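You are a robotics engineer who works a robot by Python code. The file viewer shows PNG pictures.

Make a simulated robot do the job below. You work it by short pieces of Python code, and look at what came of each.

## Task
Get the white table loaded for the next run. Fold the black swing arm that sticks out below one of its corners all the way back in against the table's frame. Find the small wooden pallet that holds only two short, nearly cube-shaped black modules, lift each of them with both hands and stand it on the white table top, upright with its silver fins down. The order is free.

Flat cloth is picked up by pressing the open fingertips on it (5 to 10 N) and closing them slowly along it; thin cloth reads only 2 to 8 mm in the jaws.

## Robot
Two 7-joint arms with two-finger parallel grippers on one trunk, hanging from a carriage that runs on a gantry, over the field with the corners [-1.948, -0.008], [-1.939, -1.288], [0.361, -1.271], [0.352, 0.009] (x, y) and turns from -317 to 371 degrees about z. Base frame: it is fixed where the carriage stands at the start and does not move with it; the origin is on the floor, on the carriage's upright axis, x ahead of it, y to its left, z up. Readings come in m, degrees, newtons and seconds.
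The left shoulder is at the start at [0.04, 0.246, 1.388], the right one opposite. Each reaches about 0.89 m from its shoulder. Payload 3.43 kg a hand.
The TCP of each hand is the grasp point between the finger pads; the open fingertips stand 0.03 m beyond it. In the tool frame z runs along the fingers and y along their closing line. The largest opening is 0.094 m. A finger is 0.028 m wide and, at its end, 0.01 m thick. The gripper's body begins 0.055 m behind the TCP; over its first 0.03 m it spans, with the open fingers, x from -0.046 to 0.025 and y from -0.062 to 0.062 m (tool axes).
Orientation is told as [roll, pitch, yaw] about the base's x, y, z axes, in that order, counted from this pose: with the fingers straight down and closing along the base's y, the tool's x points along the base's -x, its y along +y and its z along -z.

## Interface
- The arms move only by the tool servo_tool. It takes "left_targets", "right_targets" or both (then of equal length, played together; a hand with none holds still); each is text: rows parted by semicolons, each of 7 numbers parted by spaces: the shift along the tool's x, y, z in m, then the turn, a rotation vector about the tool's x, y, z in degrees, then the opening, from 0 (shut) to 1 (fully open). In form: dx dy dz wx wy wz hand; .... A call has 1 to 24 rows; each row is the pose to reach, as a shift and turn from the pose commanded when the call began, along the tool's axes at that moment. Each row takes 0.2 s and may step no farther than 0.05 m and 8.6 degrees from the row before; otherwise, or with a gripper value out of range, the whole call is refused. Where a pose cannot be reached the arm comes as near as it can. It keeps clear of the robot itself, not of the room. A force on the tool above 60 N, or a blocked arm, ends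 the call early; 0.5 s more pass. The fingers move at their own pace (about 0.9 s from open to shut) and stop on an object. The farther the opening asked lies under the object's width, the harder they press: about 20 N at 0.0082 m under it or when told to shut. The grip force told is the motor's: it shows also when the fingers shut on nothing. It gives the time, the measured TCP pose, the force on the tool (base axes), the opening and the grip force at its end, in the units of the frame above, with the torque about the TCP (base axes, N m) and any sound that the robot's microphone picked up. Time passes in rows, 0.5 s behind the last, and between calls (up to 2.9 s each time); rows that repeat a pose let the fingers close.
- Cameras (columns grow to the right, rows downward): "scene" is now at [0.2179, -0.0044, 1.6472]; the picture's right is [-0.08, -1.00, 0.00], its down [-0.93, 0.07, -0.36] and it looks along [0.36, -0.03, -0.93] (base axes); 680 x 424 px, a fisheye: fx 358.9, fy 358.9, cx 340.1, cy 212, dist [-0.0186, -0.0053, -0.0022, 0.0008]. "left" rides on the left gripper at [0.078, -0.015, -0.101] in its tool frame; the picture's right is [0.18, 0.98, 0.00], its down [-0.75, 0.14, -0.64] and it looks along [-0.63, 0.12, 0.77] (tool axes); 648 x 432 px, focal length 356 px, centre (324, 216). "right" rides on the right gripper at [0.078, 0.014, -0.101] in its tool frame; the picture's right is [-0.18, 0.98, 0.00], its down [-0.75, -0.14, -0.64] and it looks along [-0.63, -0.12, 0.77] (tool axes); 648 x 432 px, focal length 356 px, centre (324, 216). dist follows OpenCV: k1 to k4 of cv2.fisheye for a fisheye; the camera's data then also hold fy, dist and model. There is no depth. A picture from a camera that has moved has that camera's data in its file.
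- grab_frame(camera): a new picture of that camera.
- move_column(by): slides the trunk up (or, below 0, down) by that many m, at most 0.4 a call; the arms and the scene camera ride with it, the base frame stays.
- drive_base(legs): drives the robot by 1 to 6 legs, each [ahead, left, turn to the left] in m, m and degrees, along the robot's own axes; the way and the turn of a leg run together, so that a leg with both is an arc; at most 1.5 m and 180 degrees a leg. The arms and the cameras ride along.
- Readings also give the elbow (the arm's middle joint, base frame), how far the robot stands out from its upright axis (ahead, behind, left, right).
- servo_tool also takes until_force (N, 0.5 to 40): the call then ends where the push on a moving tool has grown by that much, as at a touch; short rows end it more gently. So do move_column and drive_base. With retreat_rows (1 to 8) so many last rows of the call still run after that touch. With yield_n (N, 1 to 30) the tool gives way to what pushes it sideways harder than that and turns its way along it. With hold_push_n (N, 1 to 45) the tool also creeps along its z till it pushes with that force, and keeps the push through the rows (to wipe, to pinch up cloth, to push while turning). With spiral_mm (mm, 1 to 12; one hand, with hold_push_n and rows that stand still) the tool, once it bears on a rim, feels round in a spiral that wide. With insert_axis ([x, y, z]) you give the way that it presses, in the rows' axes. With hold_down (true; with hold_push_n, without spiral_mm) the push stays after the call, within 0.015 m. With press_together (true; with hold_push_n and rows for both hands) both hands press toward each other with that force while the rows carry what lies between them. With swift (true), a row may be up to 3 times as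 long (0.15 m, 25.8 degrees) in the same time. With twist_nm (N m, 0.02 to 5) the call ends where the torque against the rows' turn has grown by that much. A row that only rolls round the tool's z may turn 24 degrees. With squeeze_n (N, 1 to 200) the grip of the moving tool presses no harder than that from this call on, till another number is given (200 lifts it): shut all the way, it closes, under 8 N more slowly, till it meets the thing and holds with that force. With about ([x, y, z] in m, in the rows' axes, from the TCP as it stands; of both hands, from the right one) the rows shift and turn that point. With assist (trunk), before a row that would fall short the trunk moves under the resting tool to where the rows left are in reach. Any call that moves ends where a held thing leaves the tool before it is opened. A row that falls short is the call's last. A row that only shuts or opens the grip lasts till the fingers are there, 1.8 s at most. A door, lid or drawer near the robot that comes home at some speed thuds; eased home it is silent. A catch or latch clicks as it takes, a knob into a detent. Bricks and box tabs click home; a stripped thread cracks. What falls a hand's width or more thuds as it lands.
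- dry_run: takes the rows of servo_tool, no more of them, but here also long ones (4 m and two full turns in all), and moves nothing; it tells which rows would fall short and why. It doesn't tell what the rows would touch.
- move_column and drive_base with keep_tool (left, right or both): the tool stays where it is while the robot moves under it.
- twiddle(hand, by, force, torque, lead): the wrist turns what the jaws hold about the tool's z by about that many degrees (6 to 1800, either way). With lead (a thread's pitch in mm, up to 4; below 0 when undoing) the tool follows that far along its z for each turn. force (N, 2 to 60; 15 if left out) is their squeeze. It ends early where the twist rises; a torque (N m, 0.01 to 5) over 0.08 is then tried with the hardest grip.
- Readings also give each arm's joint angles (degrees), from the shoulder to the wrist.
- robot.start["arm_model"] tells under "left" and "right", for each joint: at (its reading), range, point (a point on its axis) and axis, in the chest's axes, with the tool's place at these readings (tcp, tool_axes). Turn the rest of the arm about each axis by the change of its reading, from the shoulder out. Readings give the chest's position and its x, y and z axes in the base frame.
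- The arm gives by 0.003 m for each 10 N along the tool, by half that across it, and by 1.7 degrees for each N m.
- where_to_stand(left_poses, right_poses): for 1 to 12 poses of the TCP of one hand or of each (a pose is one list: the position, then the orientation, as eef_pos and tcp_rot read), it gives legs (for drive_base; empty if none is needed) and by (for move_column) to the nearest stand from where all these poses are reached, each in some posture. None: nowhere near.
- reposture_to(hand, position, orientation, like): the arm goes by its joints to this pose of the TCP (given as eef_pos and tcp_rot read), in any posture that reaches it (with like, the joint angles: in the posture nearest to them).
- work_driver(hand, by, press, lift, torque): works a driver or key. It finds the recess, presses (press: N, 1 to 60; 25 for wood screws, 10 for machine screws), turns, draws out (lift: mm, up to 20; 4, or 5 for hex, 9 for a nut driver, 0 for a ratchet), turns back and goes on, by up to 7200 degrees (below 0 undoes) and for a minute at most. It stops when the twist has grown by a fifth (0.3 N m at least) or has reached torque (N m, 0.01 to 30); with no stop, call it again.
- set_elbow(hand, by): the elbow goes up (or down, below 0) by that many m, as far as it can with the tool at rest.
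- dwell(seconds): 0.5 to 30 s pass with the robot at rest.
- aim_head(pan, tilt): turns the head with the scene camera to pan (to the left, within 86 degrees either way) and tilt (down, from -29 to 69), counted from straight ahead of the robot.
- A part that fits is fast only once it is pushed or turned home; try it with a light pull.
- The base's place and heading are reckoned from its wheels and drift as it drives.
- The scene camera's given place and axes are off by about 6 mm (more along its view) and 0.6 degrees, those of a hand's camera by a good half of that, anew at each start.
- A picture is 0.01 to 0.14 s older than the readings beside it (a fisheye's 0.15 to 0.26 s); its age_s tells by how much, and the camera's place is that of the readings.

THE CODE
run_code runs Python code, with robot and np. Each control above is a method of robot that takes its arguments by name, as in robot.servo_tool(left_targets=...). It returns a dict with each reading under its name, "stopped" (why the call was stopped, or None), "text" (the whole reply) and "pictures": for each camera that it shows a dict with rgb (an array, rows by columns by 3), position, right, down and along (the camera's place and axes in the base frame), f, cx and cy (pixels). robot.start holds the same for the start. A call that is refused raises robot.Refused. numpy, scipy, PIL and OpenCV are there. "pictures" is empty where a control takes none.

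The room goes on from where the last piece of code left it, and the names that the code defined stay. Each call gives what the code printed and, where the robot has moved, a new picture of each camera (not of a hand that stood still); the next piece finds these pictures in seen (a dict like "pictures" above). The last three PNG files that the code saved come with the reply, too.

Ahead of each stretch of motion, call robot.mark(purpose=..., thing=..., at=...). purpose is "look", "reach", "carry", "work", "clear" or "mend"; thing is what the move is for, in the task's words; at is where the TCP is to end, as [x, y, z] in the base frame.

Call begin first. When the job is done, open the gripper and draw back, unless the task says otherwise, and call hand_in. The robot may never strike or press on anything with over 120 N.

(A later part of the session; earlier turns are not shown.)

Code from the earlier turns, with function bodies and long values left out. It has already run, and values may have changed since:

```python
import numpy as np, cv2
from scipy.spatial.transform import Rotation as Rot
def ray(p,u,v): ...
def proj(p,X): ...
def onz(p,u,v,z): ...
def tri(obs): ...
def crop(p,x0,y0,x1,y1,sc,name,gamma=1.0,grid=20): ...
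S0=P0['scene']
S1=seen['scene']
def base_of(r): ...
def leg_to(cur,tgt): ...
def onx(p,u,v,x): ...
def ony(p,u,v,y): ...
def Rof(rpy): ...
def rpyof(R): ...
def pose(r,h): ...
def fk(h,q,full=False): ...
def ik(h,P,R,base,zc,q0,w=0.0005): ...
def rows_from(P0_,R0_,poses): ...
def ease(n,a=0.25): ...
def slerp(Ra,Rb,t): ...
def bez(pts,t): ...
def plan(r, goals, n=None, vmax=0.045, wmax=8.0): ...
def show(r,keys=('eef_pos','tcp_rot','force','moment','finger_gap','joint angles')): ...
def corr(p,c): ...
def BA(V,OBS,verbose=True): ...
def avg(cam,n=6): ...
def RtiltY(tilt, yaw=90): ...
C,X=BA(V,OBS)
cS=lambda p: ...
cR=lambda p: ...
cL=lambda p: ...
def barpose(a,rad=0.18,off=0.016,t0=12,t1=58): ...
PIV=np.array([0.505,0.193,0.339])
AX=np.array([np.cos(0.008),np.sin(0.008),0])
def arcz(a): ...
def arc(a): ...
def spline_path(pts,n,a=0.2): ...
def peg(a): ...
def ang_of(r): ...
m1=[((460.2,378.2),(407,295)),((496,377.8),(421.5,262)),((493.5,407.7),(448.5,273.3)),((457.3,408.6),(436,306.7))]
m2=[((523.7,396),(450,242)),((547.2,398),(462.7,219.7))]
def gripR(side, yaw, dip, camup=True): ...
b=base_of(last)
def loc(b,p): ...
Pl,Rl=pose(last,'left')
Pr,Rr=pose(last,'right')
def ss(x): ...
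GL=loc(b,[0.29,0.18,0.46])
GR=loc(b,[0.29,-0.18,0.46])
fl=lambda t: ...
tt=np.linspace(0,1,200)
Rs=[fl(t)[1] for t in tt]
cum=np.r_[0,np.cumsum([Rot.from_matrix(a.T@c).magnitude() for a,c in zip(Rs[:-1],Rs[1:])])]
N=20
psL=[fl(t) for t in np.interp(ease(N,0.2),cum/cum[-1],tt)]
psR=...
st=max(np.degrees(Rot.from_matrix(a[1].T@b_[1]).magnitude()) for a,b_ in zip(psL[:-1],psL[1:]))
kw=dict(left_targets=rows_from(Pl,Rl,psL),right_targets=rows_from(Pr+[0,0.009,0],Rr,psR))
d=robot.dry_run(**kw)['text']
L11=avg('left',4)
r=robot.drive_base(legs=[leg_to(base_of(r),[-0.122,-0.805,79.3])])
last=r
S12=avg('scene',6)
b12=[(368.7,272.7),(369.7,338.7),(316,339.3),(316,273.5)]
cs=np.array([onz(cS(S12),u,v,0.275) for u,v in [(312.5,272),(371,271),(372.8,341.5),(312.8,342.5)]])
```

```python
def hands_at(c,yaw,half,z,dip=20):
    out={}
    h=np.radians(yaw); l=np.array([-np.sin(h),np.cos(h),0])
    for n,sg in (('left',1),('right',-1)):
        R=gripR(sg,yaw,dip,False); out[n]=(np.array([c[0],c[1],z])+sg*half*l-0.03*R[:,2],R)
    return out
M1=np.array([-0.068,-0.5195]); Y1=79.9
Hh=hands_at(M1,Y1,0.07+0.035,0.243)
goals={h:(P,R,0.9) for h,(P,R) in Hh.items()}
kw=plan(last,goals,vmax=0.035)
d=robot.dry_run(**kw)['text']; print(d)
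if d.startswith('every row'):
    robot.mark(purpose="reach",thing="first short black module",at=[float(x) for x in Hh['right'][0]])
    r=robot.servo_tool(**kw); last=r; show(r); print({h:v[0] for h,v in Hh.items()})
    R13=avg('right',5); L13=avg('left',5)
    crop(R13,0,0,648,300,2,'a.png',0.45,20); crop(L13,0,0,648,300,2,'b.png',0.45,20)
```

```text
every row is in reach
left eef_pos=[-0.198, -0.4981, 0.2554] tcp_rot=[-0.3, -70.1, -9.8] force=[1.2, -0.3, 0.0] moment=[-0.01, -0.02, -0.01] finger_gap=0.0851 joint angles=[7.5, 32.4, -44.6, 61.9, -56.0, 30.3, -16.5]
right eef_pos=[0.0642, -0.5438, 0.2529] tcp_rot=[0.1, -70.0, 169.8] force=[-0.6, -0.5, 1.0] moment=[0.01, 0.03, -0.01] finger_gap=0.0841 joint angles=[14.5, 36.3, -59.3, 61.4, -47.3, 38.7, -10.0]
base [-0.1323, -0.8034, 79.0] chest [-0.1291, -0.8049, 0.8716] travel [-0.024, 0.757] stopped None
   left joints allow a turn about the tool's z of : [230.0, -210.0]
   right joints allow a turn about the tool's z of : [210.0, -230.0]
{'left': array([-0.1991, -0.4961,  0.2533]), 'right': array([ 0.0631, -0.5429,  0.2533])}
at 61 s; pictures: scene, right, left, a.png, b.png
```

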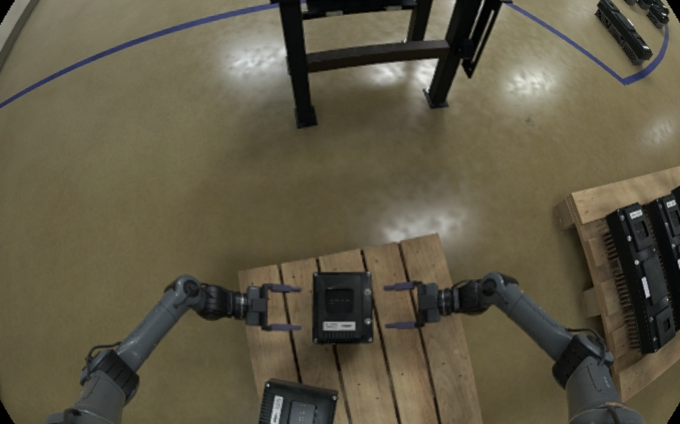

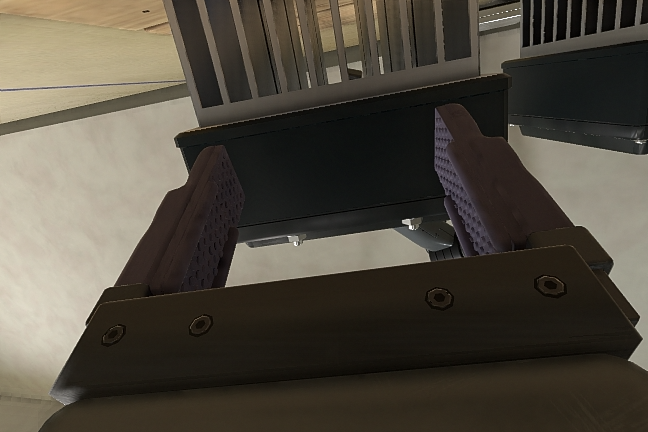

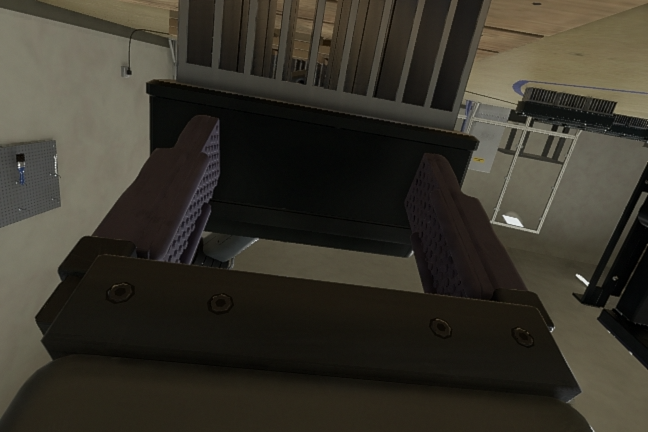

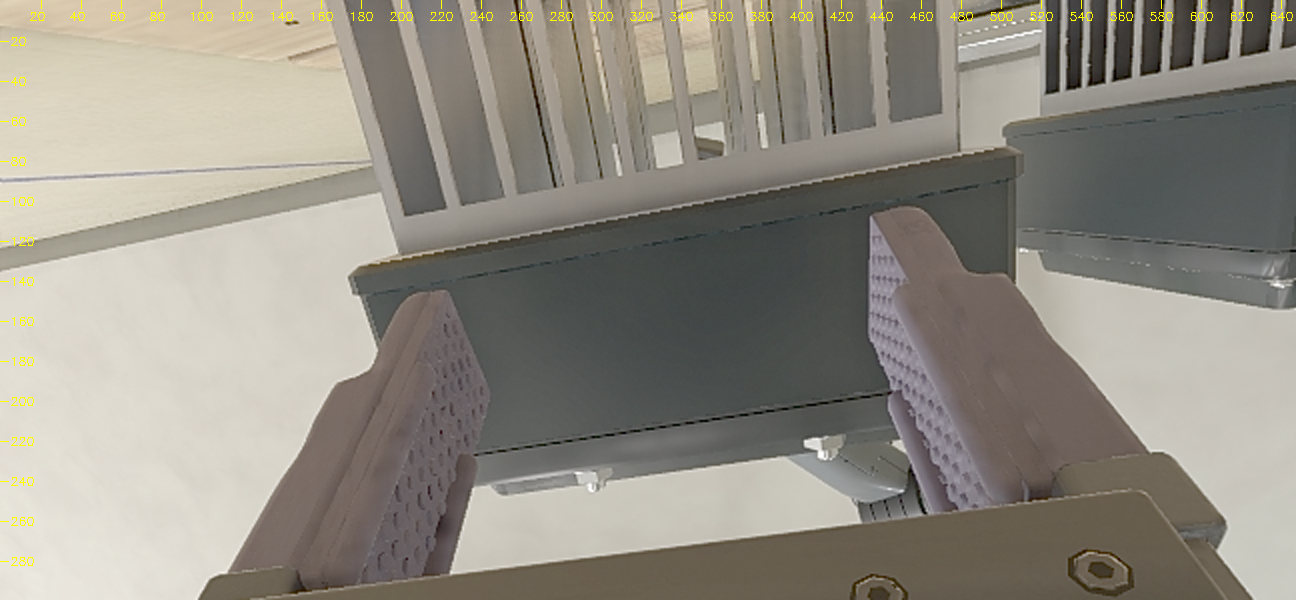

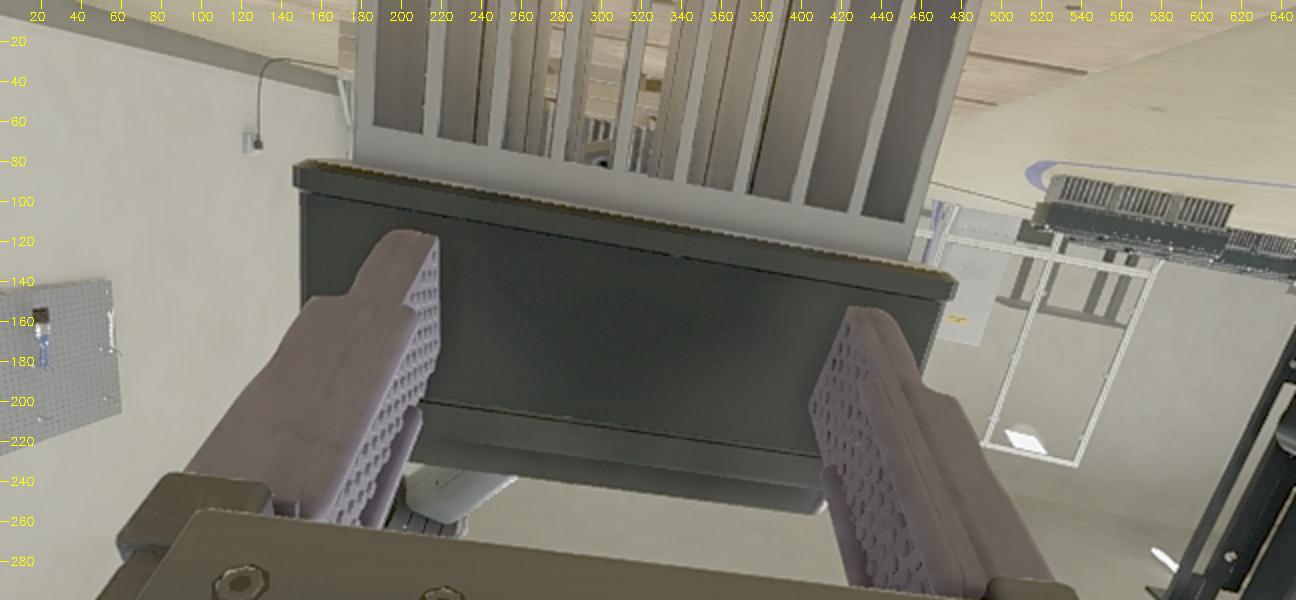

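```python
def onface(p,u,v,c,yaw,side,half):
    h=np.radians(yaw); f=np.array([np.cos(h),np.sin(h),0]); l=np.array([-np.sin(h),np.cos(h),0]); c=np.array([c[0],c[1],0])
    o,d=ray(p,u,v); t=(side*half-(o-c)@l)/(d@l); Xp=o+t*d
    return np.round([(Xp-c)@f,Xp[2]],4)
for uv in [(174,138),(510,75),(240,226),(445,196),(240,241),(445,213)]: print('R',uv,onface(cR(R13),*uv,M1,Y1,-1,0.07))
for uv in [(146,82),(478,140),(212,199),(408,228),(210,214),(408,243)]: print('L',uv,onface(cL(L13),*uv,M1,Y1,1,0.07))
print(last['text'])
```

```text
R (174, 138) [0.0796 0.2262]
R (510, 75) [-0.0891  0.2252]
R (240, 226) [0.0576 0.28  ]
R (445, 196) [-0.0562  0.2798]
R (240, 241) [0.0601 0.2891]
R (445, 213) [-0.0557  0.2895]
L (146, 82) [-0.0898  0.2273]
L (478, 140) [0.0809 0.2278]
L (212, 199) [-0.0553  0.2815]
L (408, 228) [0.0557 0.2826]
L (210, 214) [-0.0559  0.2902]
L (408, 243) [0.058  0.2918]
clock: 61.3
left_eef_pos: [-0.198, -0.4981, 0.2554]
left_tcp_rot: [-0.3, -70.1, -9.8]
left_force: [1.2, -0.3, 0.0]
left_moment: [-0.01, -0.02, -0.01]
left_finger_gap: 0.0851
left_grip_force: 0.0
left_joint angles: [7.5, 32.4, -44.6, 61.9, -56.0, 30.3, -16.5]
left_elbow: [-0.5098, -0.6305, 0.5769]
right_eef_pos: [0.0642, -0.5438, 0.2529]
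right_tcp_rot: [0.1, -70.0, 169.8]
right_force: [-0.6, -0.5, 1.0]
right_moment: [0.01, 0.03, -0.01]
right_finger_gap: 0.0841
right_grip_force: 0.1
right_joint angles: [14.5, 36.3, -59.3, 61.4, -47.3, 38.7, -10.0]
right_elbow: [0.3132, -0.7587, 0.5968]
left joints allow a turn about the tool's z of: [230.0, -210.0]
right joints allow a turn about the tool's z of: [210.0, -230.0]
trunk travel left (down, up): [-0.024, 0.757]
robot x, y, heading: [-0.1323, -0.8034, 79.0]
stands out: [0.356, 0.094, 0.489, 0.504]
chest position: [-0.1291, -0.8049, 0.8716]
chest axes: [[0.1908, 0.9816, -0.0001], [-0.9816, 0.1908, -0.0001], [0.0, 0.0001, 1.0]]
head pan, tilt: [-0.1, 68.8]
at 61 s; pictures: none, as the robot has not moved
```

```python
M1=M1-0.003*np.array([np.cos(np.radians(Y1)),np.sin(np.radians(Y1))])
Hh=hands_at(M1,Y1,0.07+0.007,0.254)
robot.mark(purpose="reach",thing="first short black module",at=[float(x) for x in Hh['right'][0]])
r=robot.servo_tool(**plan(last,{h:(P,R,0.9) for h,(P,R) in Hh.items()},n=3)); last=r; show(r)
def both_rows(r,shifts,g=0.9):
    kw={}
    for h in ('left','right'):
        P,R=pose(r,h); kw[h+'_targets']=rows_from(P,R,[(P+np.array(d),R,g) for d in shifts])
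    return kw
def mid_about(r):
    Pl,_=pose(r,'left'); Pr,Rr=pose(r,'right')
    return [float(x) for x in Rr.T@((Pl+Pr)/2-Pr)]
r=robot.servo_tool(**both_rows(last,[[0,0,0]]*6),hold_push_n=40,press_together=True,about=mid_about(last)); last=r; show(r)
```

```text
left eef_pos=[-0.1737, -0.5025, 0.2627] tcp_rot=[-0.3, -69.9, -9.7] force=[-1.7, 1.1, 0.2] moment=[-0.06, -0.02, -0.06] finger_gap=0.0851 joint angles=[6.0, 31.1, -43.4, 65.9, -54.3, 26.5, -14.0]
right eef_pos=[0.0359, -0.5398, 0.2647] tcp_rot=[0.2, -69.9, 169.7] force=[1.5, -0.7, -0.1] moment=[-0.01, 0.02, -0.02] finger_gap=0.0844 joint angles=[11.9, 36.1, -56.6, 67.7, -45.6, 33.3, -6.9]
base [-0.1323, -0.8034, 79.0] chest [-0.1291, -0.8047, 0.8716] travel [-0.024, 0.757] stopped None
   left joints allow a turn about the tool's z of : [230.0, -200.0]
   right joints allow a turn about the tool's z of : [200.0, -230.0]
left eef_pos=[-0.1735, -0.5026, 0.2629] tcp_rot=[-0.4, -69.9, -9.7] force=[-39.9, 4.9, 7.1] moment=[0.0, -0.34, -0.28] finger_gap=0.0851 joint angles=[6.1, 31.1, -43.4, 66.1, -54.3, 26.1, -13.8]
right eef_pos=[0.0357, -0.5396, 0.2648] tcp_rot=[0.0, -69.9, 169.8] force=[38.6, -9.7, 9.0] moment=[0.16, 0.4, 0.14] finger_gap=0.0843 joint angles=[11.9, 36.2, -56.4, 67.8, -45.6, 33.1, -6.9]
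base [-0.1323, -0.8034, 79.0] chest [-0.1304, -0.8053, 0.8707] travel [-0.024, 0.757] stopped None
   left_mean force : [-27.29, 4.19, 5.64]
   right_mean force : [26.17, -7.23, 6.43]
   left joints allow a turn about the tool's z of : [230.0, -210.0]
   right joints allow a turn about the tool's z of : [200.0, -230.0]
at 64 s; pictures: scene, right, left
```

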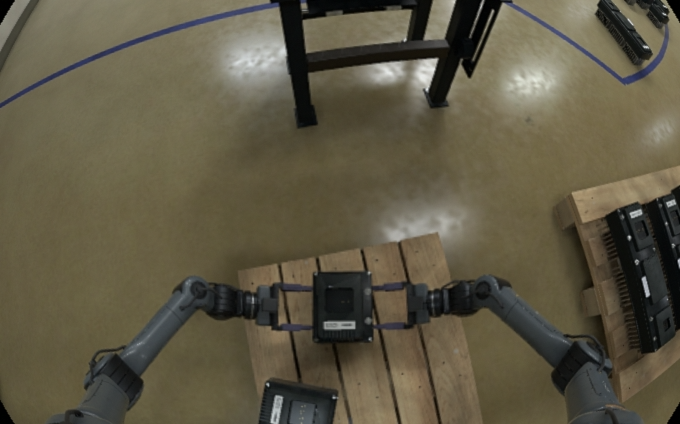

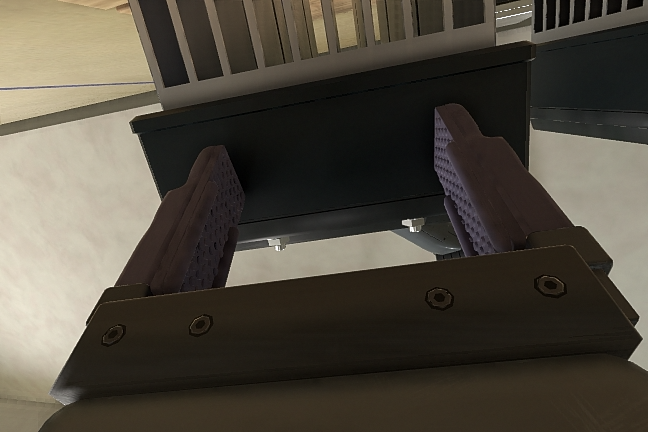

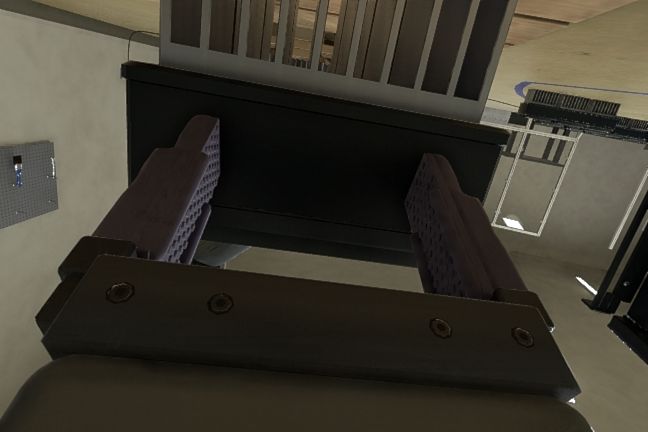

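```python
G1=dict(seen); grip1=last
robot.mark(purpose="carry",thing="first short black module",at=[0.44,0.33,0.755])
r=robot.servo_tool(**both_rows(last,[[0,0,z] for z in (0.004,0.01,0.018,0.028,0.038,0.045)]),hold_push_n=40,press_together=True,about=mid_about(last)); last=r; show(r)
```

```text
left eef_pos=[-0.1727, -0.502, 0.3024] tcp_rot=[-1.0, -67.9, -9.2] force=[-40.6, 7.1, -9.7] moment=[-0.02, 0.22, -0.22] finger_gap=0.0851 joint angles=[1.1, 35.3, -38.3, 80.0, -53.6, 19.4, -6.4]
right eef_pos=[0.0353, -0.5399, 0.3043] tcp_rot=[0.7, -68.2, 169.4] force=[40.5, -6.9, -7.8] moment=[0.0, -0.16, 0.24] finger_gap=0.0843 joint angles=[8.5, 41.3, -51.8, 80.6, -45.4, 26.5, -0.8]
base [-0.1323, -0.8034, 79.0] chest [-0.1301, -0.8053, 0.8706] travel [-0.024, 0.757] stopped None
   left joints allow a turn about the tool's z of : [220.0, -190.0]
   right joints allow a turn about the tool's z of : [190.0, -220.0]
at 66 s; pictures: scene, right, left
```

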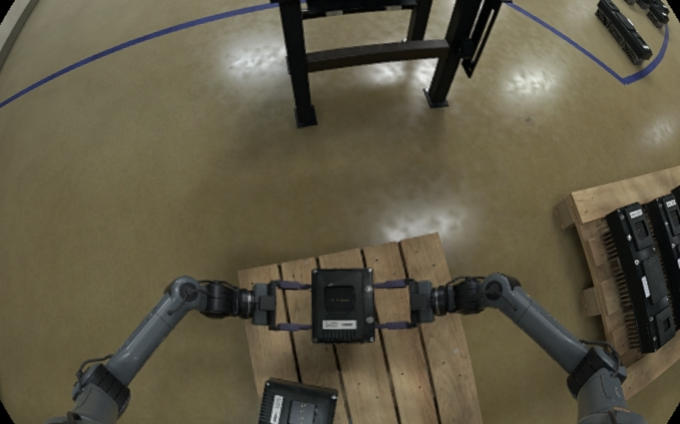

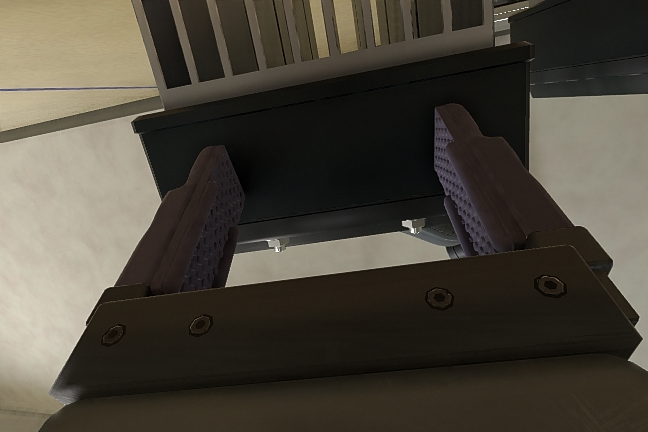

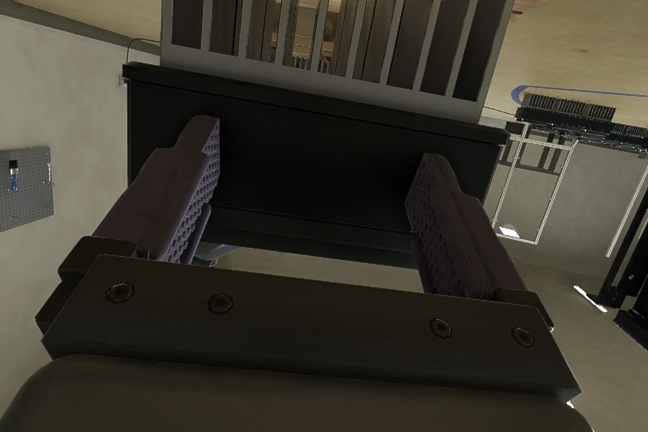

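```python
def carry_rows(yaw,shifts,g=0.9,dip=20.7):
    kw={}
    for h,sg in (('left',1),('right',-1)):
        R=gripR(sg,yaw,dip,False); kw[h+'_targets']=rows_from(np.zeros(3),R,[(np.array(d,float),R,g) for d in shifts])
    return kw
def hyaw(r):
    d=pose(r,'left')[0]-pose(r,'right')[0]; return np.degrees(np.arctan2(d[1],d[0]))-90
def mid(r): return (pose(r,'left')[0]+pose(r,'right')[0])/2
f1=np.array([np.cos(np.radians(Y1)),np.sin(np.radians(Y1)),0]); UP=np.array([0,0,1.])
sh=[bez([np.zeros(3),0.07*UP+0.03*f1,0.16*f1+0.125*UP],t) for t in ease(10)]
kw=carry_rows(hyaw(last),sh)
d=robot.dry_run(**carry_rows(hyaw(last),sh+[sh[-1]-0.05*UP,sh[-1]-0.1*UP]))['text']; print(d)
if d.startswith('every row'):
    robot.mark(purpose="carry",thing="first short black module",at=[0.436,0.435,0.753])
    r=robot.servo_tool(**kw,hold_push_n=38,press_together=True,about=mid_about(last)); last=r; show(r)
    if r['stopped'] is None and r['left_force'][2]+r['right_force'][2]<-12:
        r=robot.move_column(by=0.4); last=r; show(r)
    print(mid(last),hyaw(last))
```

```text
every row is in reach
left eef_pos=[-0.1461, -0.346, 0.4279] tcp_rot=[-1.3, -68.3, -8.7] force=[-37.1, 6.5, -9.2] moment=[-0.03, 0.22, -0.32] finger_gap=0.0851 joint angles=[22.6, 33.8, -35.3, 78.3, -65.3, 18.6, 9.2]
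right eef_pos=[0.0625, -0.3842, 0.4303] tcp_rot=[1.0, -68.6, 169.1] force=[37.4, -6.7, -8.8] moment=[0.02, -0.17, 0.42] finger_gap=0.0843 joint angles=[29.3, 38.5, -47.8, 78.0, -58.4, 26.5, 12.6]
base [-0.1323, -0.8034, 79.0] chest [-0.1305, -0.8055, 0.8702] travel [-0.024, 0.757] stopped None
   left joints allow a turn about the tool's z of : [240.0, -170.0]
   right joints allow a turn about the tool's z of : [170.0, -240.0]
left eef_pos=[-0.1452, -0.3459, 0.8258] tcp_rot=[-1.2, -68.3, -8.7] force=[-36.5, 7.3, -9.6] moment=[-0.06, 0.24, -0.27] finger_gap=0.0851 joint angles=[22.5, 33.7, -35.2, 78.0, -65.3, 18.5, 8.9]
right eef_pos=[0.0619, -0.3833, 0.8302] tcp_rot=[1.0, -68.6, 169.2] force=[36.8, -7.3, -8.6] moment=[0.05, -0.2, 0.43] finger_gap=0.0843 joint angles=[29.3, 38.4, -47.8, 77.8, -58.6, 26.5, 12.4]
base [-0.1323, -0.8034, 79.0] chest [-0.1303, -0.8051, 1.2719] travel [-0.424, 0.357] stopped None
[-0.0416 -0.3646  0.828 ] 79.7633366698742
at 74 s; pictures: scene, right, left
```

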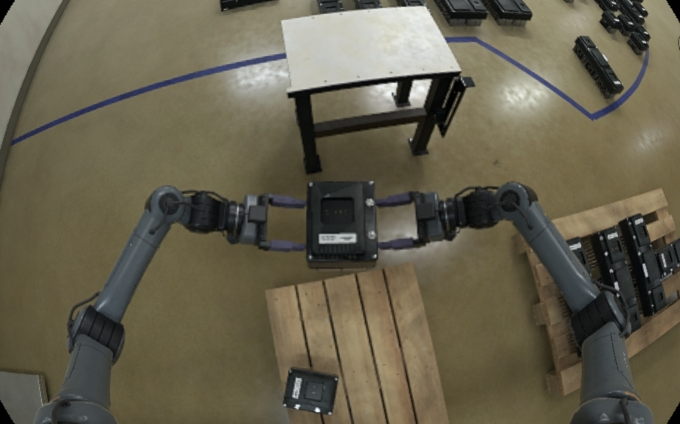

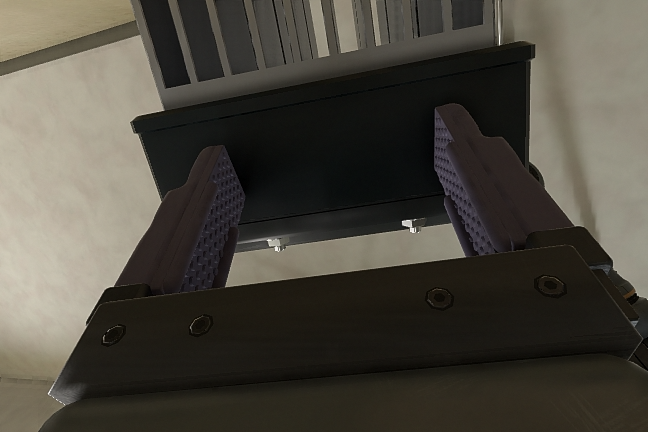

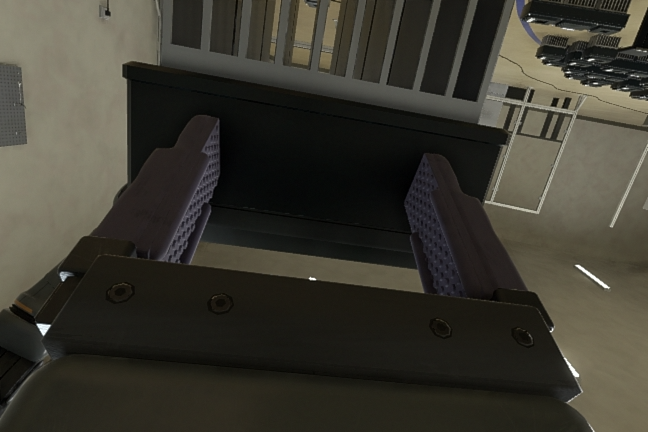

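```python
S14=seen['scene']
r=robot.drive_base(legs=[leg_to(base_of(last),[0.328,-0.02,89.7])]); last=r; show(r); print(mid(last),hyaw(last))
S15=robot.grab_frame(camera='scene')['pictures']['scene']
print([ (n,proj(cS(S15),X[n]).round(1)) for n in ('tnr','tfr','tnl','tfl')])
crop(S15,150,130,450,360,4,'a.png',0.8,20)
crop(S14,270,355,355,424,10,'b.png',0.55,10)
```

```text
left eef_pos=[0.2359, 0.4345, 0.8274] tcp_rot=[-1.2, -68.3, 1.3] force=[-37.3, 1.0, -8.8] moment=[-0.1, 0.24, -0.33] finger_gap=0.0851 joint angles=[22.5, 33.7, -35.2, 78.2, -65.4, 18.5, 9.0]
right eef_pos=[0.448, 0.4341, 0.8303] tcp_rot=[1.0, -68.6, 179.1] force=[38.3, -0.7, -8.1] moment=[0.06, -0.12, 0.42] finger_gap=0.0843 joint angles=[29.2, 38.5, -47.6, 78.1, -58.5, 26.4, 12.6]
base [0.3325, -0.0115, 89.2] chest [0.3322, -0.0141, 1.2717] travel [-0.424, 0.357] stopped None
[0.3419 0.4343 0.8289] 89.89194585273626
[('tnr', array([405.8, 343.7])), ('tfr', array([397.7, 198.4])), ('tnl', array([171.1, 340.5])), ('tfl', array([186.9, 204. ]))]
at 99 s; pictures: scene, right, left, a.png, b.png
```

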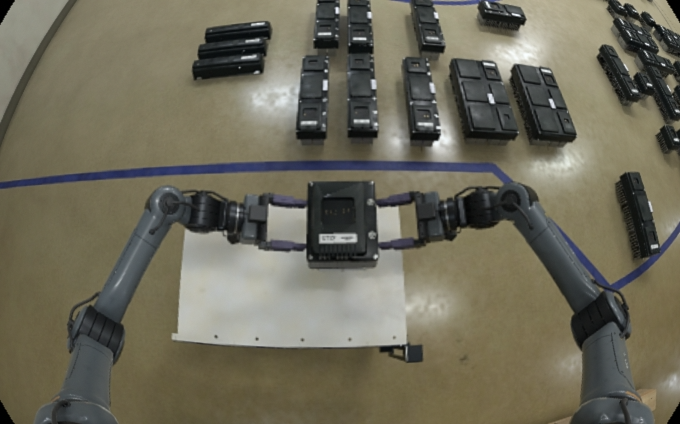

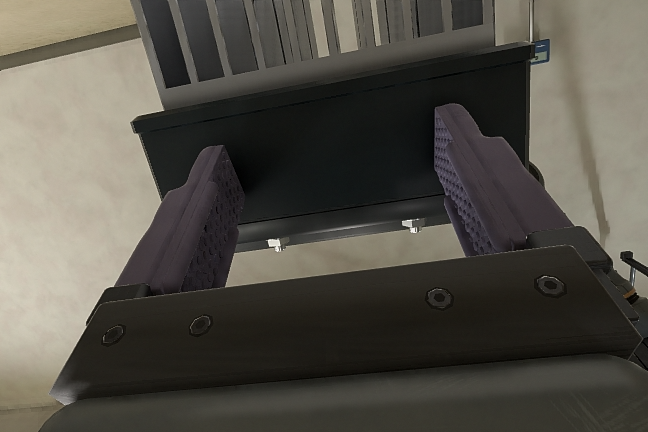

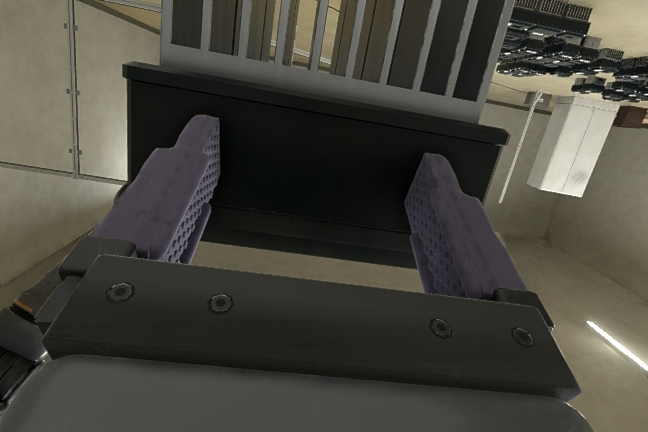

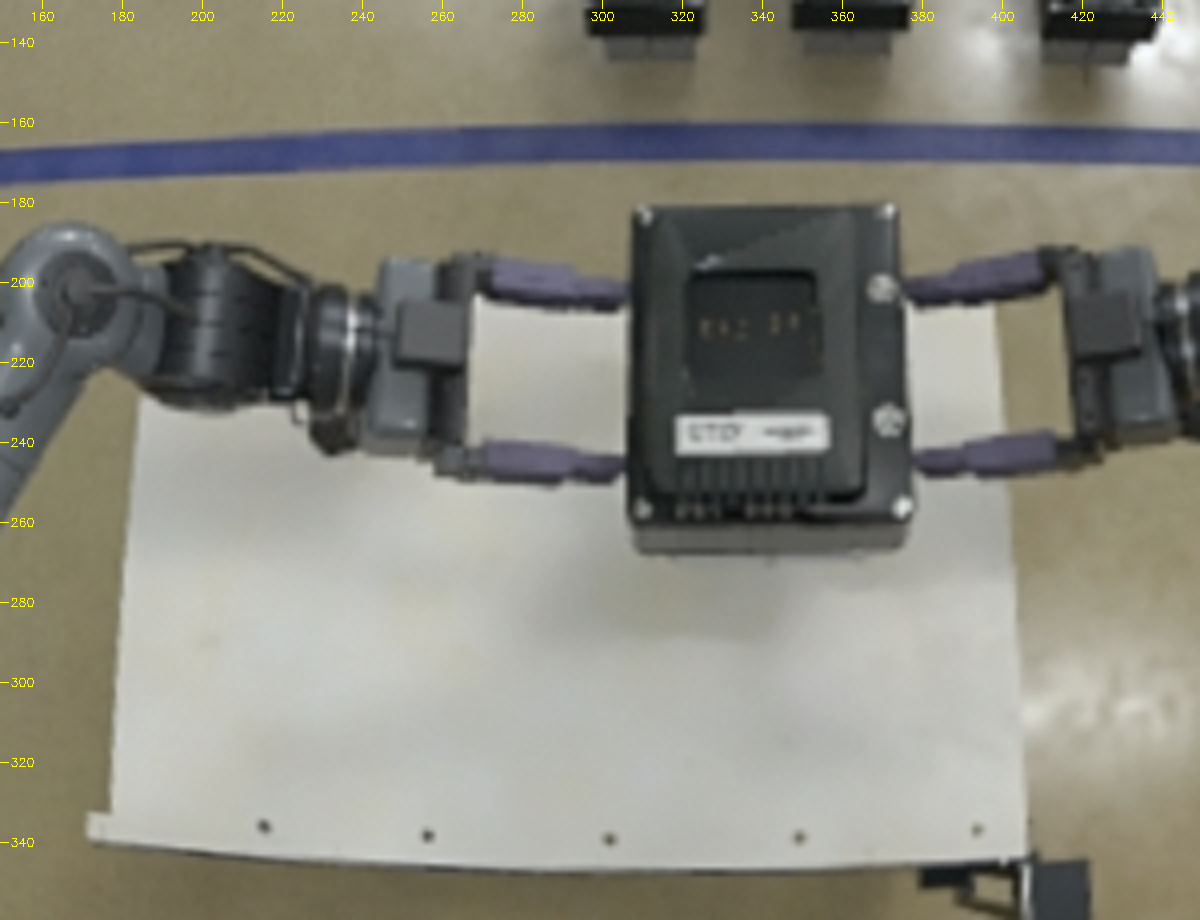

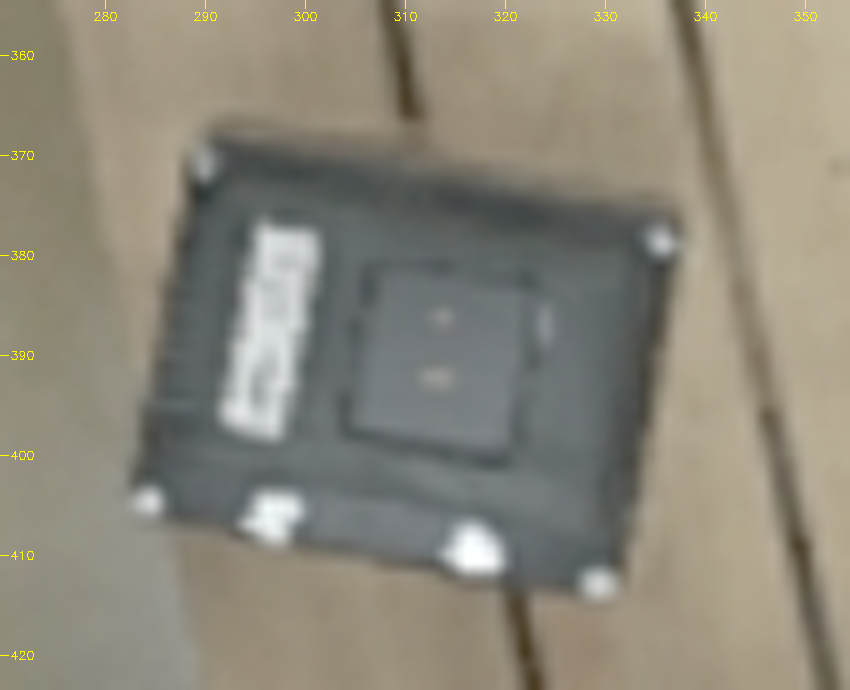

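```python
sh=[-z*UP for z in (0.015,0.035,0.055,0.066,0.071,0.075,0.079,0.083,0.087,0.091)]
kw=carry_rows(hyaw(last),sh)
try:
    r=robot.servo_tool(**kw,hold_push_n=36,press_together=True,about=mid_about(last),until_force=9)
except robot.Refused as e:
    print('refused',e)
else:
    last=r; show(r); print(mid(last))
```

```text
left eef_pos=[0.2348, 0.436, 0.7491] tcp_rot=[-0.2, -68.6, 0.5] force=[-2.6, 1.1, 1.8] moment=[-0.04, -0.06, -0.07] finger_gap=0.0844 joint angles=[26.6, 28.5, -43.8, 58.8, -63.0, 25.1, -3.6]
right eef_pos=[0.4467, 0.4369, 0.7527] tcp_rot=[-0.3, -68.9, -179.5] force=[2.3, 0.7, 0.0] moment=[-0.03, 0.04, 0.07] finger_gap=0.0838 joint angles=[32.6, 31.4, -56.6, 58.7, -56.7, 33.7, 1.0]
base [0.3325, -0.0114, 89.2] chest [0.3316, -0.0138, 1.2703] travel [-0.424, 0.357] stopped stopped in row 9 (left hand): the force on the tool changed by as much as was asked; the commanded pose now lies on the row's line, as far along as the tool got
   left joints allow a turn about the tool's z of : [250.0, -190.0]
   right joints allow a turn about the tool's z of : [190.0, -250.0]
   stopped in row 9 (left hand) : the force on the tool changed by as much as was asked; the commanded pose now lies on the row's line, as far along as the tool got
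[0.3407 0.4365 0.7509]
at 103 s; pictures: scene, right, left
```

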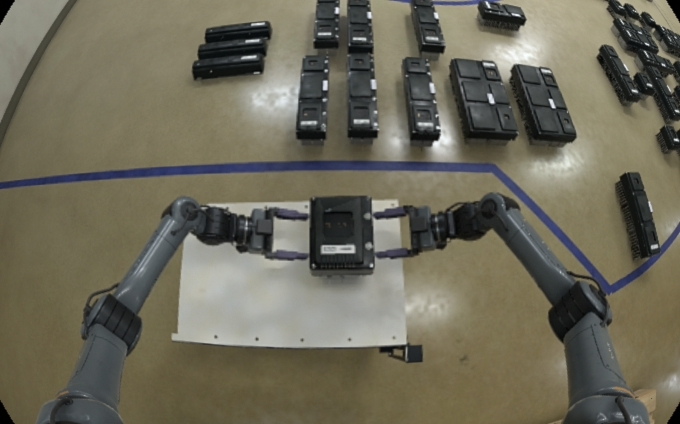

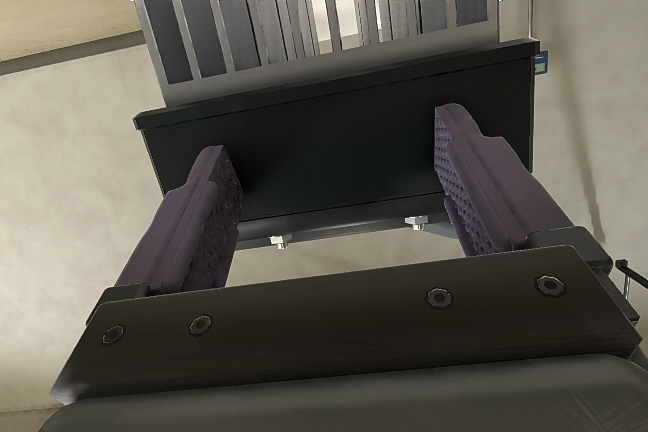

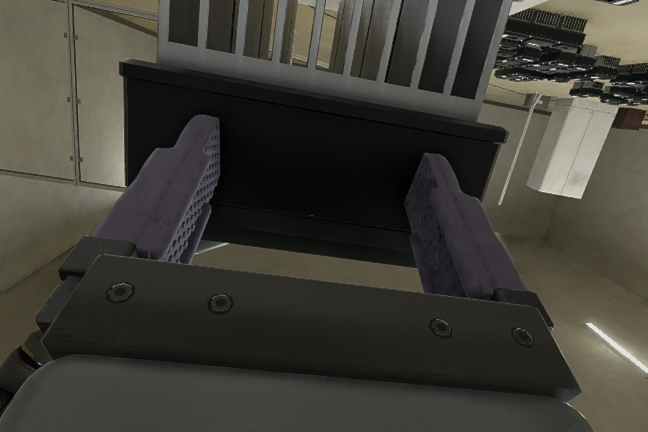

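```python
cs=np.array([onz(cS(S14),u,v,0.29) for u,v in [(290,370.5),(335.5,378.7),(329.3,412.8),(284.2,404.6)]]); print(cs)
M2=cs.mean(0)[:2]; dd=cs[0]+cs[3]-cs[1]-cs[2]; Y2=np.degrees(np.arctan2(dd[1],dd[0]))-90; print(M2,Y2)
b=base_of(last); goals={}
for h,sg in (('left',1),('right',-1)):
    P,R=pose(last,h); out=loc([0,0,b[2]],[0,sg,0])
    goals[h]=(loc(b,[0.29,sg*0.17,0.85]),gripR(sg,b[2],20,False),0.9,[P+0.06*out,P+0.07*out+0.03*UP])
kw=plan(last,goals,vmax=0.04)
d=robot.dry_run(**kw)['text']; print(d)
if d.startswith('every row'):
    robot.mark(purpose="clear",thing="first short black module",at=[float(x) for x in goals['right'][0]])
    r=robot.servo_tool(**kw); last=r; show(r)
    S16=r['pictures']['scene']; crop(S16,260,160,440,370,5,'a.png',0.6,20)
    if r['stopped'] is None:
        f2=np.array([np.cos(np.radians(Y2)),np.sin(np.radians(Y2)),0]); st2=[*(M2-0.29*f2[:2]),Y2]; print(st2)
        robot.mark(purpose="reach",thing="second short black module",at=[float(x) for x in hands_at(M2,Y2,0.092,0.254)['right'][0]])
        r=robot.drive_base(legs=[leg_to(base_of(last),st2)]); last=r; show(r)
        if r['stopped'] is None:
            r=robot.move_column(by=-0.4); last=r; show(r)
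            S17=avg('scene',5); crop(S17,260,240,420,380,6,'b.png',0.55,10)
```

```text
[[-0.2757 -0.6748  0.29  ]
 [-0.129  -0.7286  0.29  ]
 [-0.1727 -0.8456  0.29  ]
 [-0.3185 -0.7927  0.29  ]]
[-0.224  -0.7604] 69.9718924125134
every row is in reach
left eef_pos=[0.1655, 0.2814, 0.8497] tcp_rot=[0.0, -69.9, -0.9] force=[-1.0, -0.5, -0.1] moment=[-0.02, -0.03, 0.0] finger_gap=0.085 joint angles=[-8.5, 52.6, -21.3, 107.2, -57.1, 24.3, 11.1]
right eef_pos=[0.5072, 0.2763, 0.8502] tcp_rot=[-0.1, -70.0, 179.0] force=[0.1, 0.1, -0.4] moment=[0.0, 0.0, 0.02] finger_gap=0.0842 joint angles=[-2.5, 60.7, -34.8, 108.8, -43.9, 28.4, 15.8]
base [0.3325, -0.0115, 89.2] chest [0.3315, -0.014, 1.2703] travel [-0.424, 0.357] stopped None
   left joints allow a turn about the tool's z of : [190.0, -170.0]
   right joints allow a turn about the tool's z of : [170.0, -190.0]
Traceback (most recent call last):
  File "code43", line 13, in <module>
    S16=r['pictures']['scene']; crop(S16,260,160,440,370,5,'a.png',0.6,20)
        ~~~~~~~~~~~~~^^^^^^^^^
KeyError: 'scene'
at 106 s; pictures: scene, right, left
```

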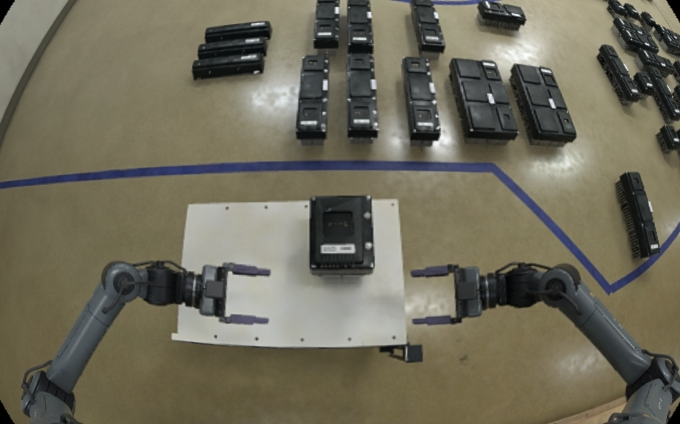

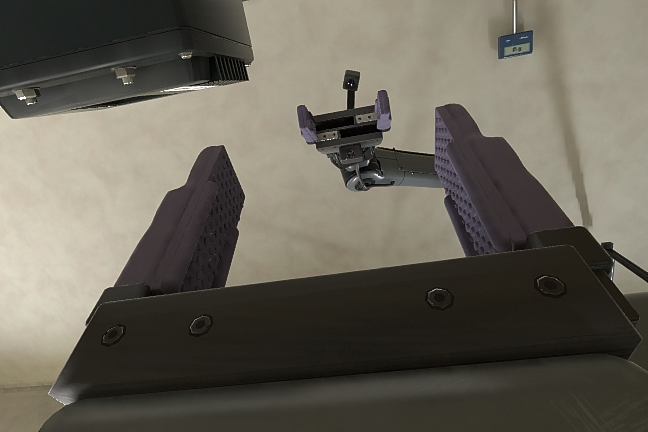

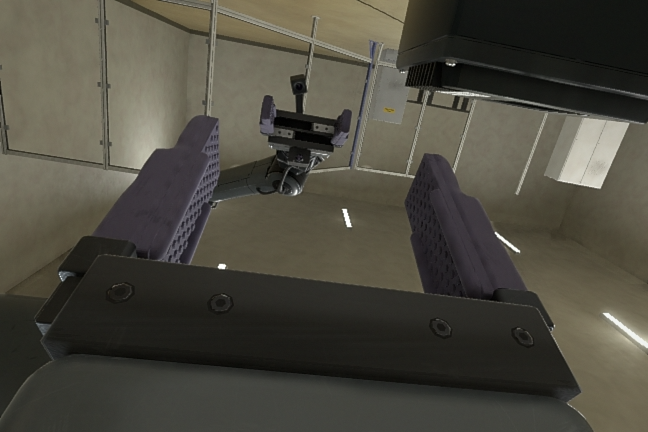

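```python
S16=seen['scene']
f2=np.array([np.cos(np.radians(Y2)),np.sin(np.radians(Y2)),0]); st2=[*(M2-0.29*f2[:2]),Y2]; print(st2)
robot.mark(purpose="reach",thing="second short black module",at=[float(x) for x in hands_at(M2,Y2,0.092,0.254)['right'][0]])
r=robot.drive_base(legs=[leg_to(base_of(last),st2)]); last=r; show(r)
if r['stopped'] is None:
    r=robot.move_column(by=-0.4); last=r; show(r)
    S17=avg('scene',5); crop(S17,260,240,420,380,6,'b.png',0.55,10)
```

```text
[np.float64(-0.3233048021594519), np.float64(-1.0328926486078027), np.float64(69.9718924125134)]
left eef_pos=[-0.3801, -0.6959, 0.8498] tcp_rot=[0.0, -70.1, -20.4] force=[0.2, -0.3, -0.3] moment=[0.01, -0.04, -0.05] finger_gap=0.085 joint angles=[-8.4, 52.5, -21.3, 107.2, -57.1, 24.3, 11.0]
right eef_pos=[-0.0618, -0.8152, 0.8491] tcp_rot=[-0.1, -70.2, 159.6] force=[-0.7, -0.3, -0.6] moment=[0.04, -0.02, 0.05] finger_gap=0.0842 joint angles=[-2.4, 60.7, -34.9, 108.6, -44.0, 28.5, 15.7]
base [-0.3239, -1.0275, 69.6] chest [-0.3231, -1.0296, 1.2708] travel [-0.424, 0.357] stopped None
left eef_pos=[-0.3796, -0.6962, 0.4496] tcp_rot=[-0.2, -69.9, -20.3] force=[-0.5, -0.7, -1.1] moment=[0.02, 0.01, -0.03] finger_gap=0.085 joint angles=[-8.4, 52.5, -21.4, 107.3, -57.1, 24.3, 11.1]
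right eef_pos=[-0.0611, -0.8153, 0.45] tcp_rot=[0.0, -70.2, 159.5] force=[-0.3, 0.3, -0.4] moment=[0.02, 0.0, -0.01] finger_gap=0.0842 joint angles=[-2.4, 60.7, -34.9, 108.7, -44.0, 28.5, 15.7]
base [-0.3241, -1.0277, 69.6] chest [-0.3242, -1.0292, 0.8708] travel [-0.024, 0.757] stopped None
at 118 s; pictures: scene, right, left, b.png
```

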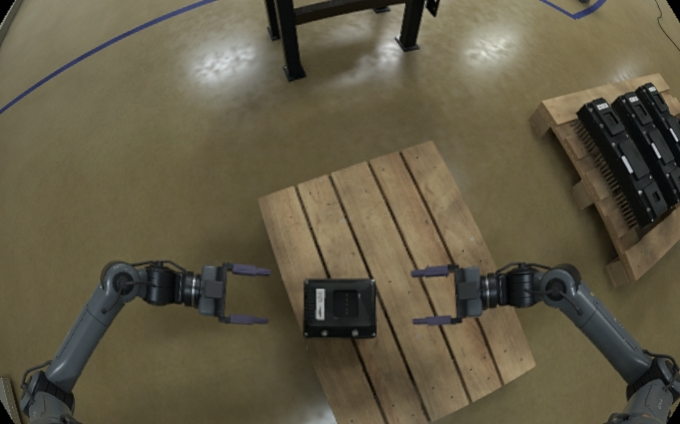

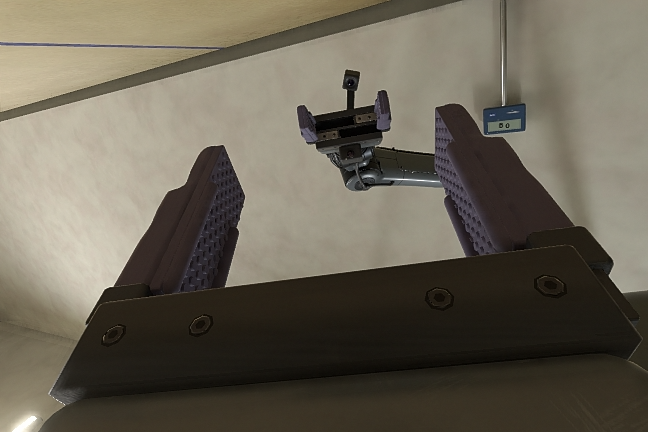

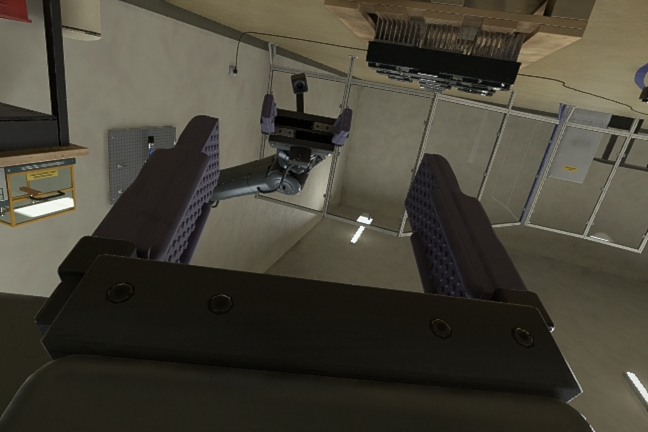

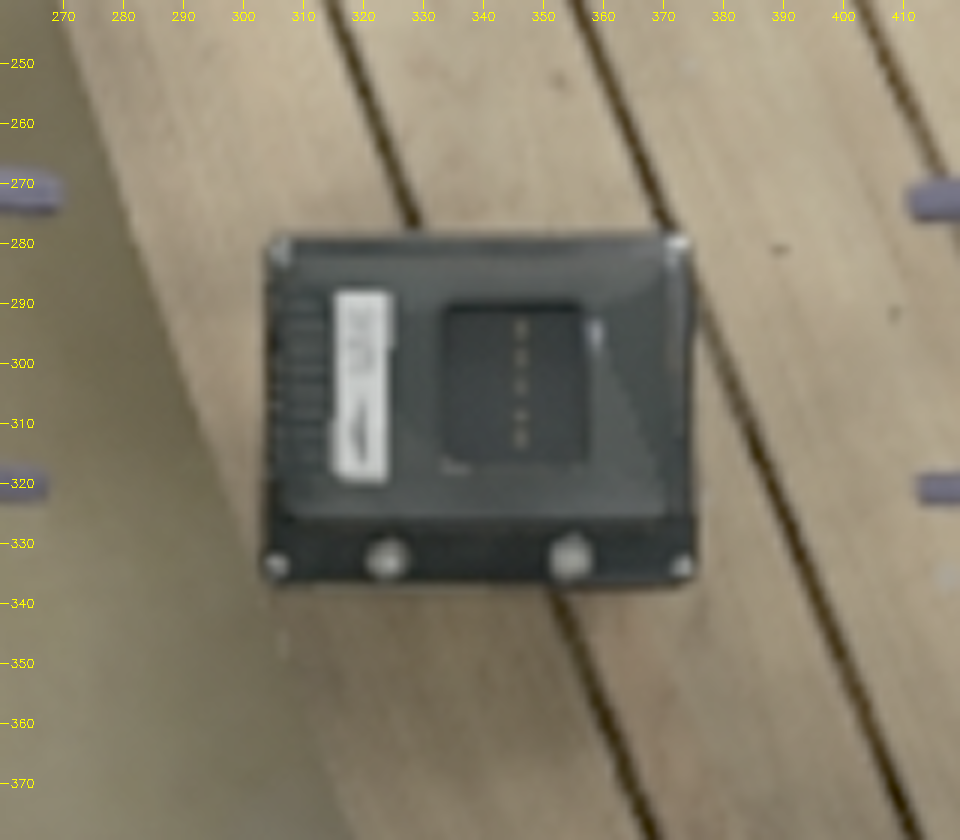

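```python
cs=np.array([onz(cS(S17),u,v,0.285) for u,v in [(303.7,278.7),(374.7,278),(375.5,336.7),(303,336.7)]]); print(cs)
M2=cs.mean(0)[:2]; dd=cs[0]+cs[3]-cs[1]-cs[2]; Y2=np.degrees(np.arctan2(dd[1],dd[0]))-90; print(M2,Y2,np.linalg.norm(dd)/2)
f2=np.array([np.cos(np.radians(Y2)),np.sin(np.radians(Y2)),0]); M2=M2-0.003*f2[:2]
Hh=hands_at(M2,Y2,0.085+0.011,0.254); Hv=hands_at(M2,Y2,0.085+0.05,0.254)
goals={h:(P,R,0.85,[Hv[h][0]+0.04*UP,Hv[h][0]]) for h,(P,R) in Hh.items()}
kw=plan(last,goals,vmax=0.04)
d=robot.dry_run(**kw)['text']; print(d)
if d.startswith('every row') and abs(np.linalg.norm(dd)/2-0.17)<0.006:
    robot.mark(purpose="reach",thing="second short black module",at=[float(x) for x in Hh['right'][0]])
    r=robot.servo_tool(**kw); last=r; show(r)
    if r['stopped'] is None:
        r=robot.servo_tool(**both_rows(last,[[0,0,0]]*5,0.85),hold_push_n=36,press_together=True,about=mid_about(last)); last=r; show(r)
```

```text
[[-0.2798 -0.665   0.285 ]
 [-0.1203 -0.7217  0.285 ]
 [-0.1692 -0.8535  0.285 ]
 [-0.327  -0.7957  0.285 ]]
[-0.2241 -0.759 ] 70.15544550508204 0.168631053624294
every row is in reach
left eef_pos=[-0.3409, -0.7194, 0.2651] tcp_rot=[-0.1, -70.3, -19.9] force=[-0.6, 0.4, 0.0] moment=[-0.01, 0.02, 0.01] finger_gap=0.0798 joint angles=[6.5, 33.5, -44.2, 65.1, -55.6, 29.6, -15.2]
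right eef_pos=[-0.1098, -0.8039, 0.2643] tcp_rot=[-0.1, -70.0, 160.1] force=[-0.5, 0.7, 0.0] moment=[0.0, 0.02, -0.01] finger_gap=0.0803 joint angles=[10.8, 36.8, -55.1, 67.3, -46.6, 33.8, -8.3]
base [-0.3241, -1.0277, 69.6] chest [-0.3243, -1.0292, 0.8708] travel [-0.024, 0.757] stopped None
   left joints allow a turn about the tool's z of : [230.0, -200.0]
   right joints allow a turn about the tool's z of : [200.0, -230.0]
left eef_pos=[-0.3379, -0.7221, 0.2643] tcp_rot=[-0.1, -70.0, -19.8] force=[-34.4, 10.2, 7.5] moment=[-0.07, -0.34, -0.21] finger_gap=0.0798 joint angles=[6.5, 33.3, -44.1, 65.5, -55.3, 28.7, -14.7]
right eef_pos=[-0.1131, -0.8029, 0.2634] tcp_rot=[0.0, -69.7, 160.0] force=[33.2, -15.5, 7.5] moment=[0.12, 0.29, 0.24] finger_gap=0.0802 joint angles=[10.6, 36.6, -54.9, 67.8, -46.3, 33.0, -7.9]
base [-0.3241, -1.0277, 69.6] chest [-0.3236, -1.0306, 0.8711] travel [-0.024, 0.757] stopped None
   left_mean force : [-19.31, 6.01, 4.54]
   right_mean force : [19.04, -8.31, 4.62]
   left joints allow a turn about the tool's z of : [230.0, -200.0]
   right joints allow a turn about the tool's z of : [200.0, -230.0]
at 121 s; pictures: scene, right, left
```

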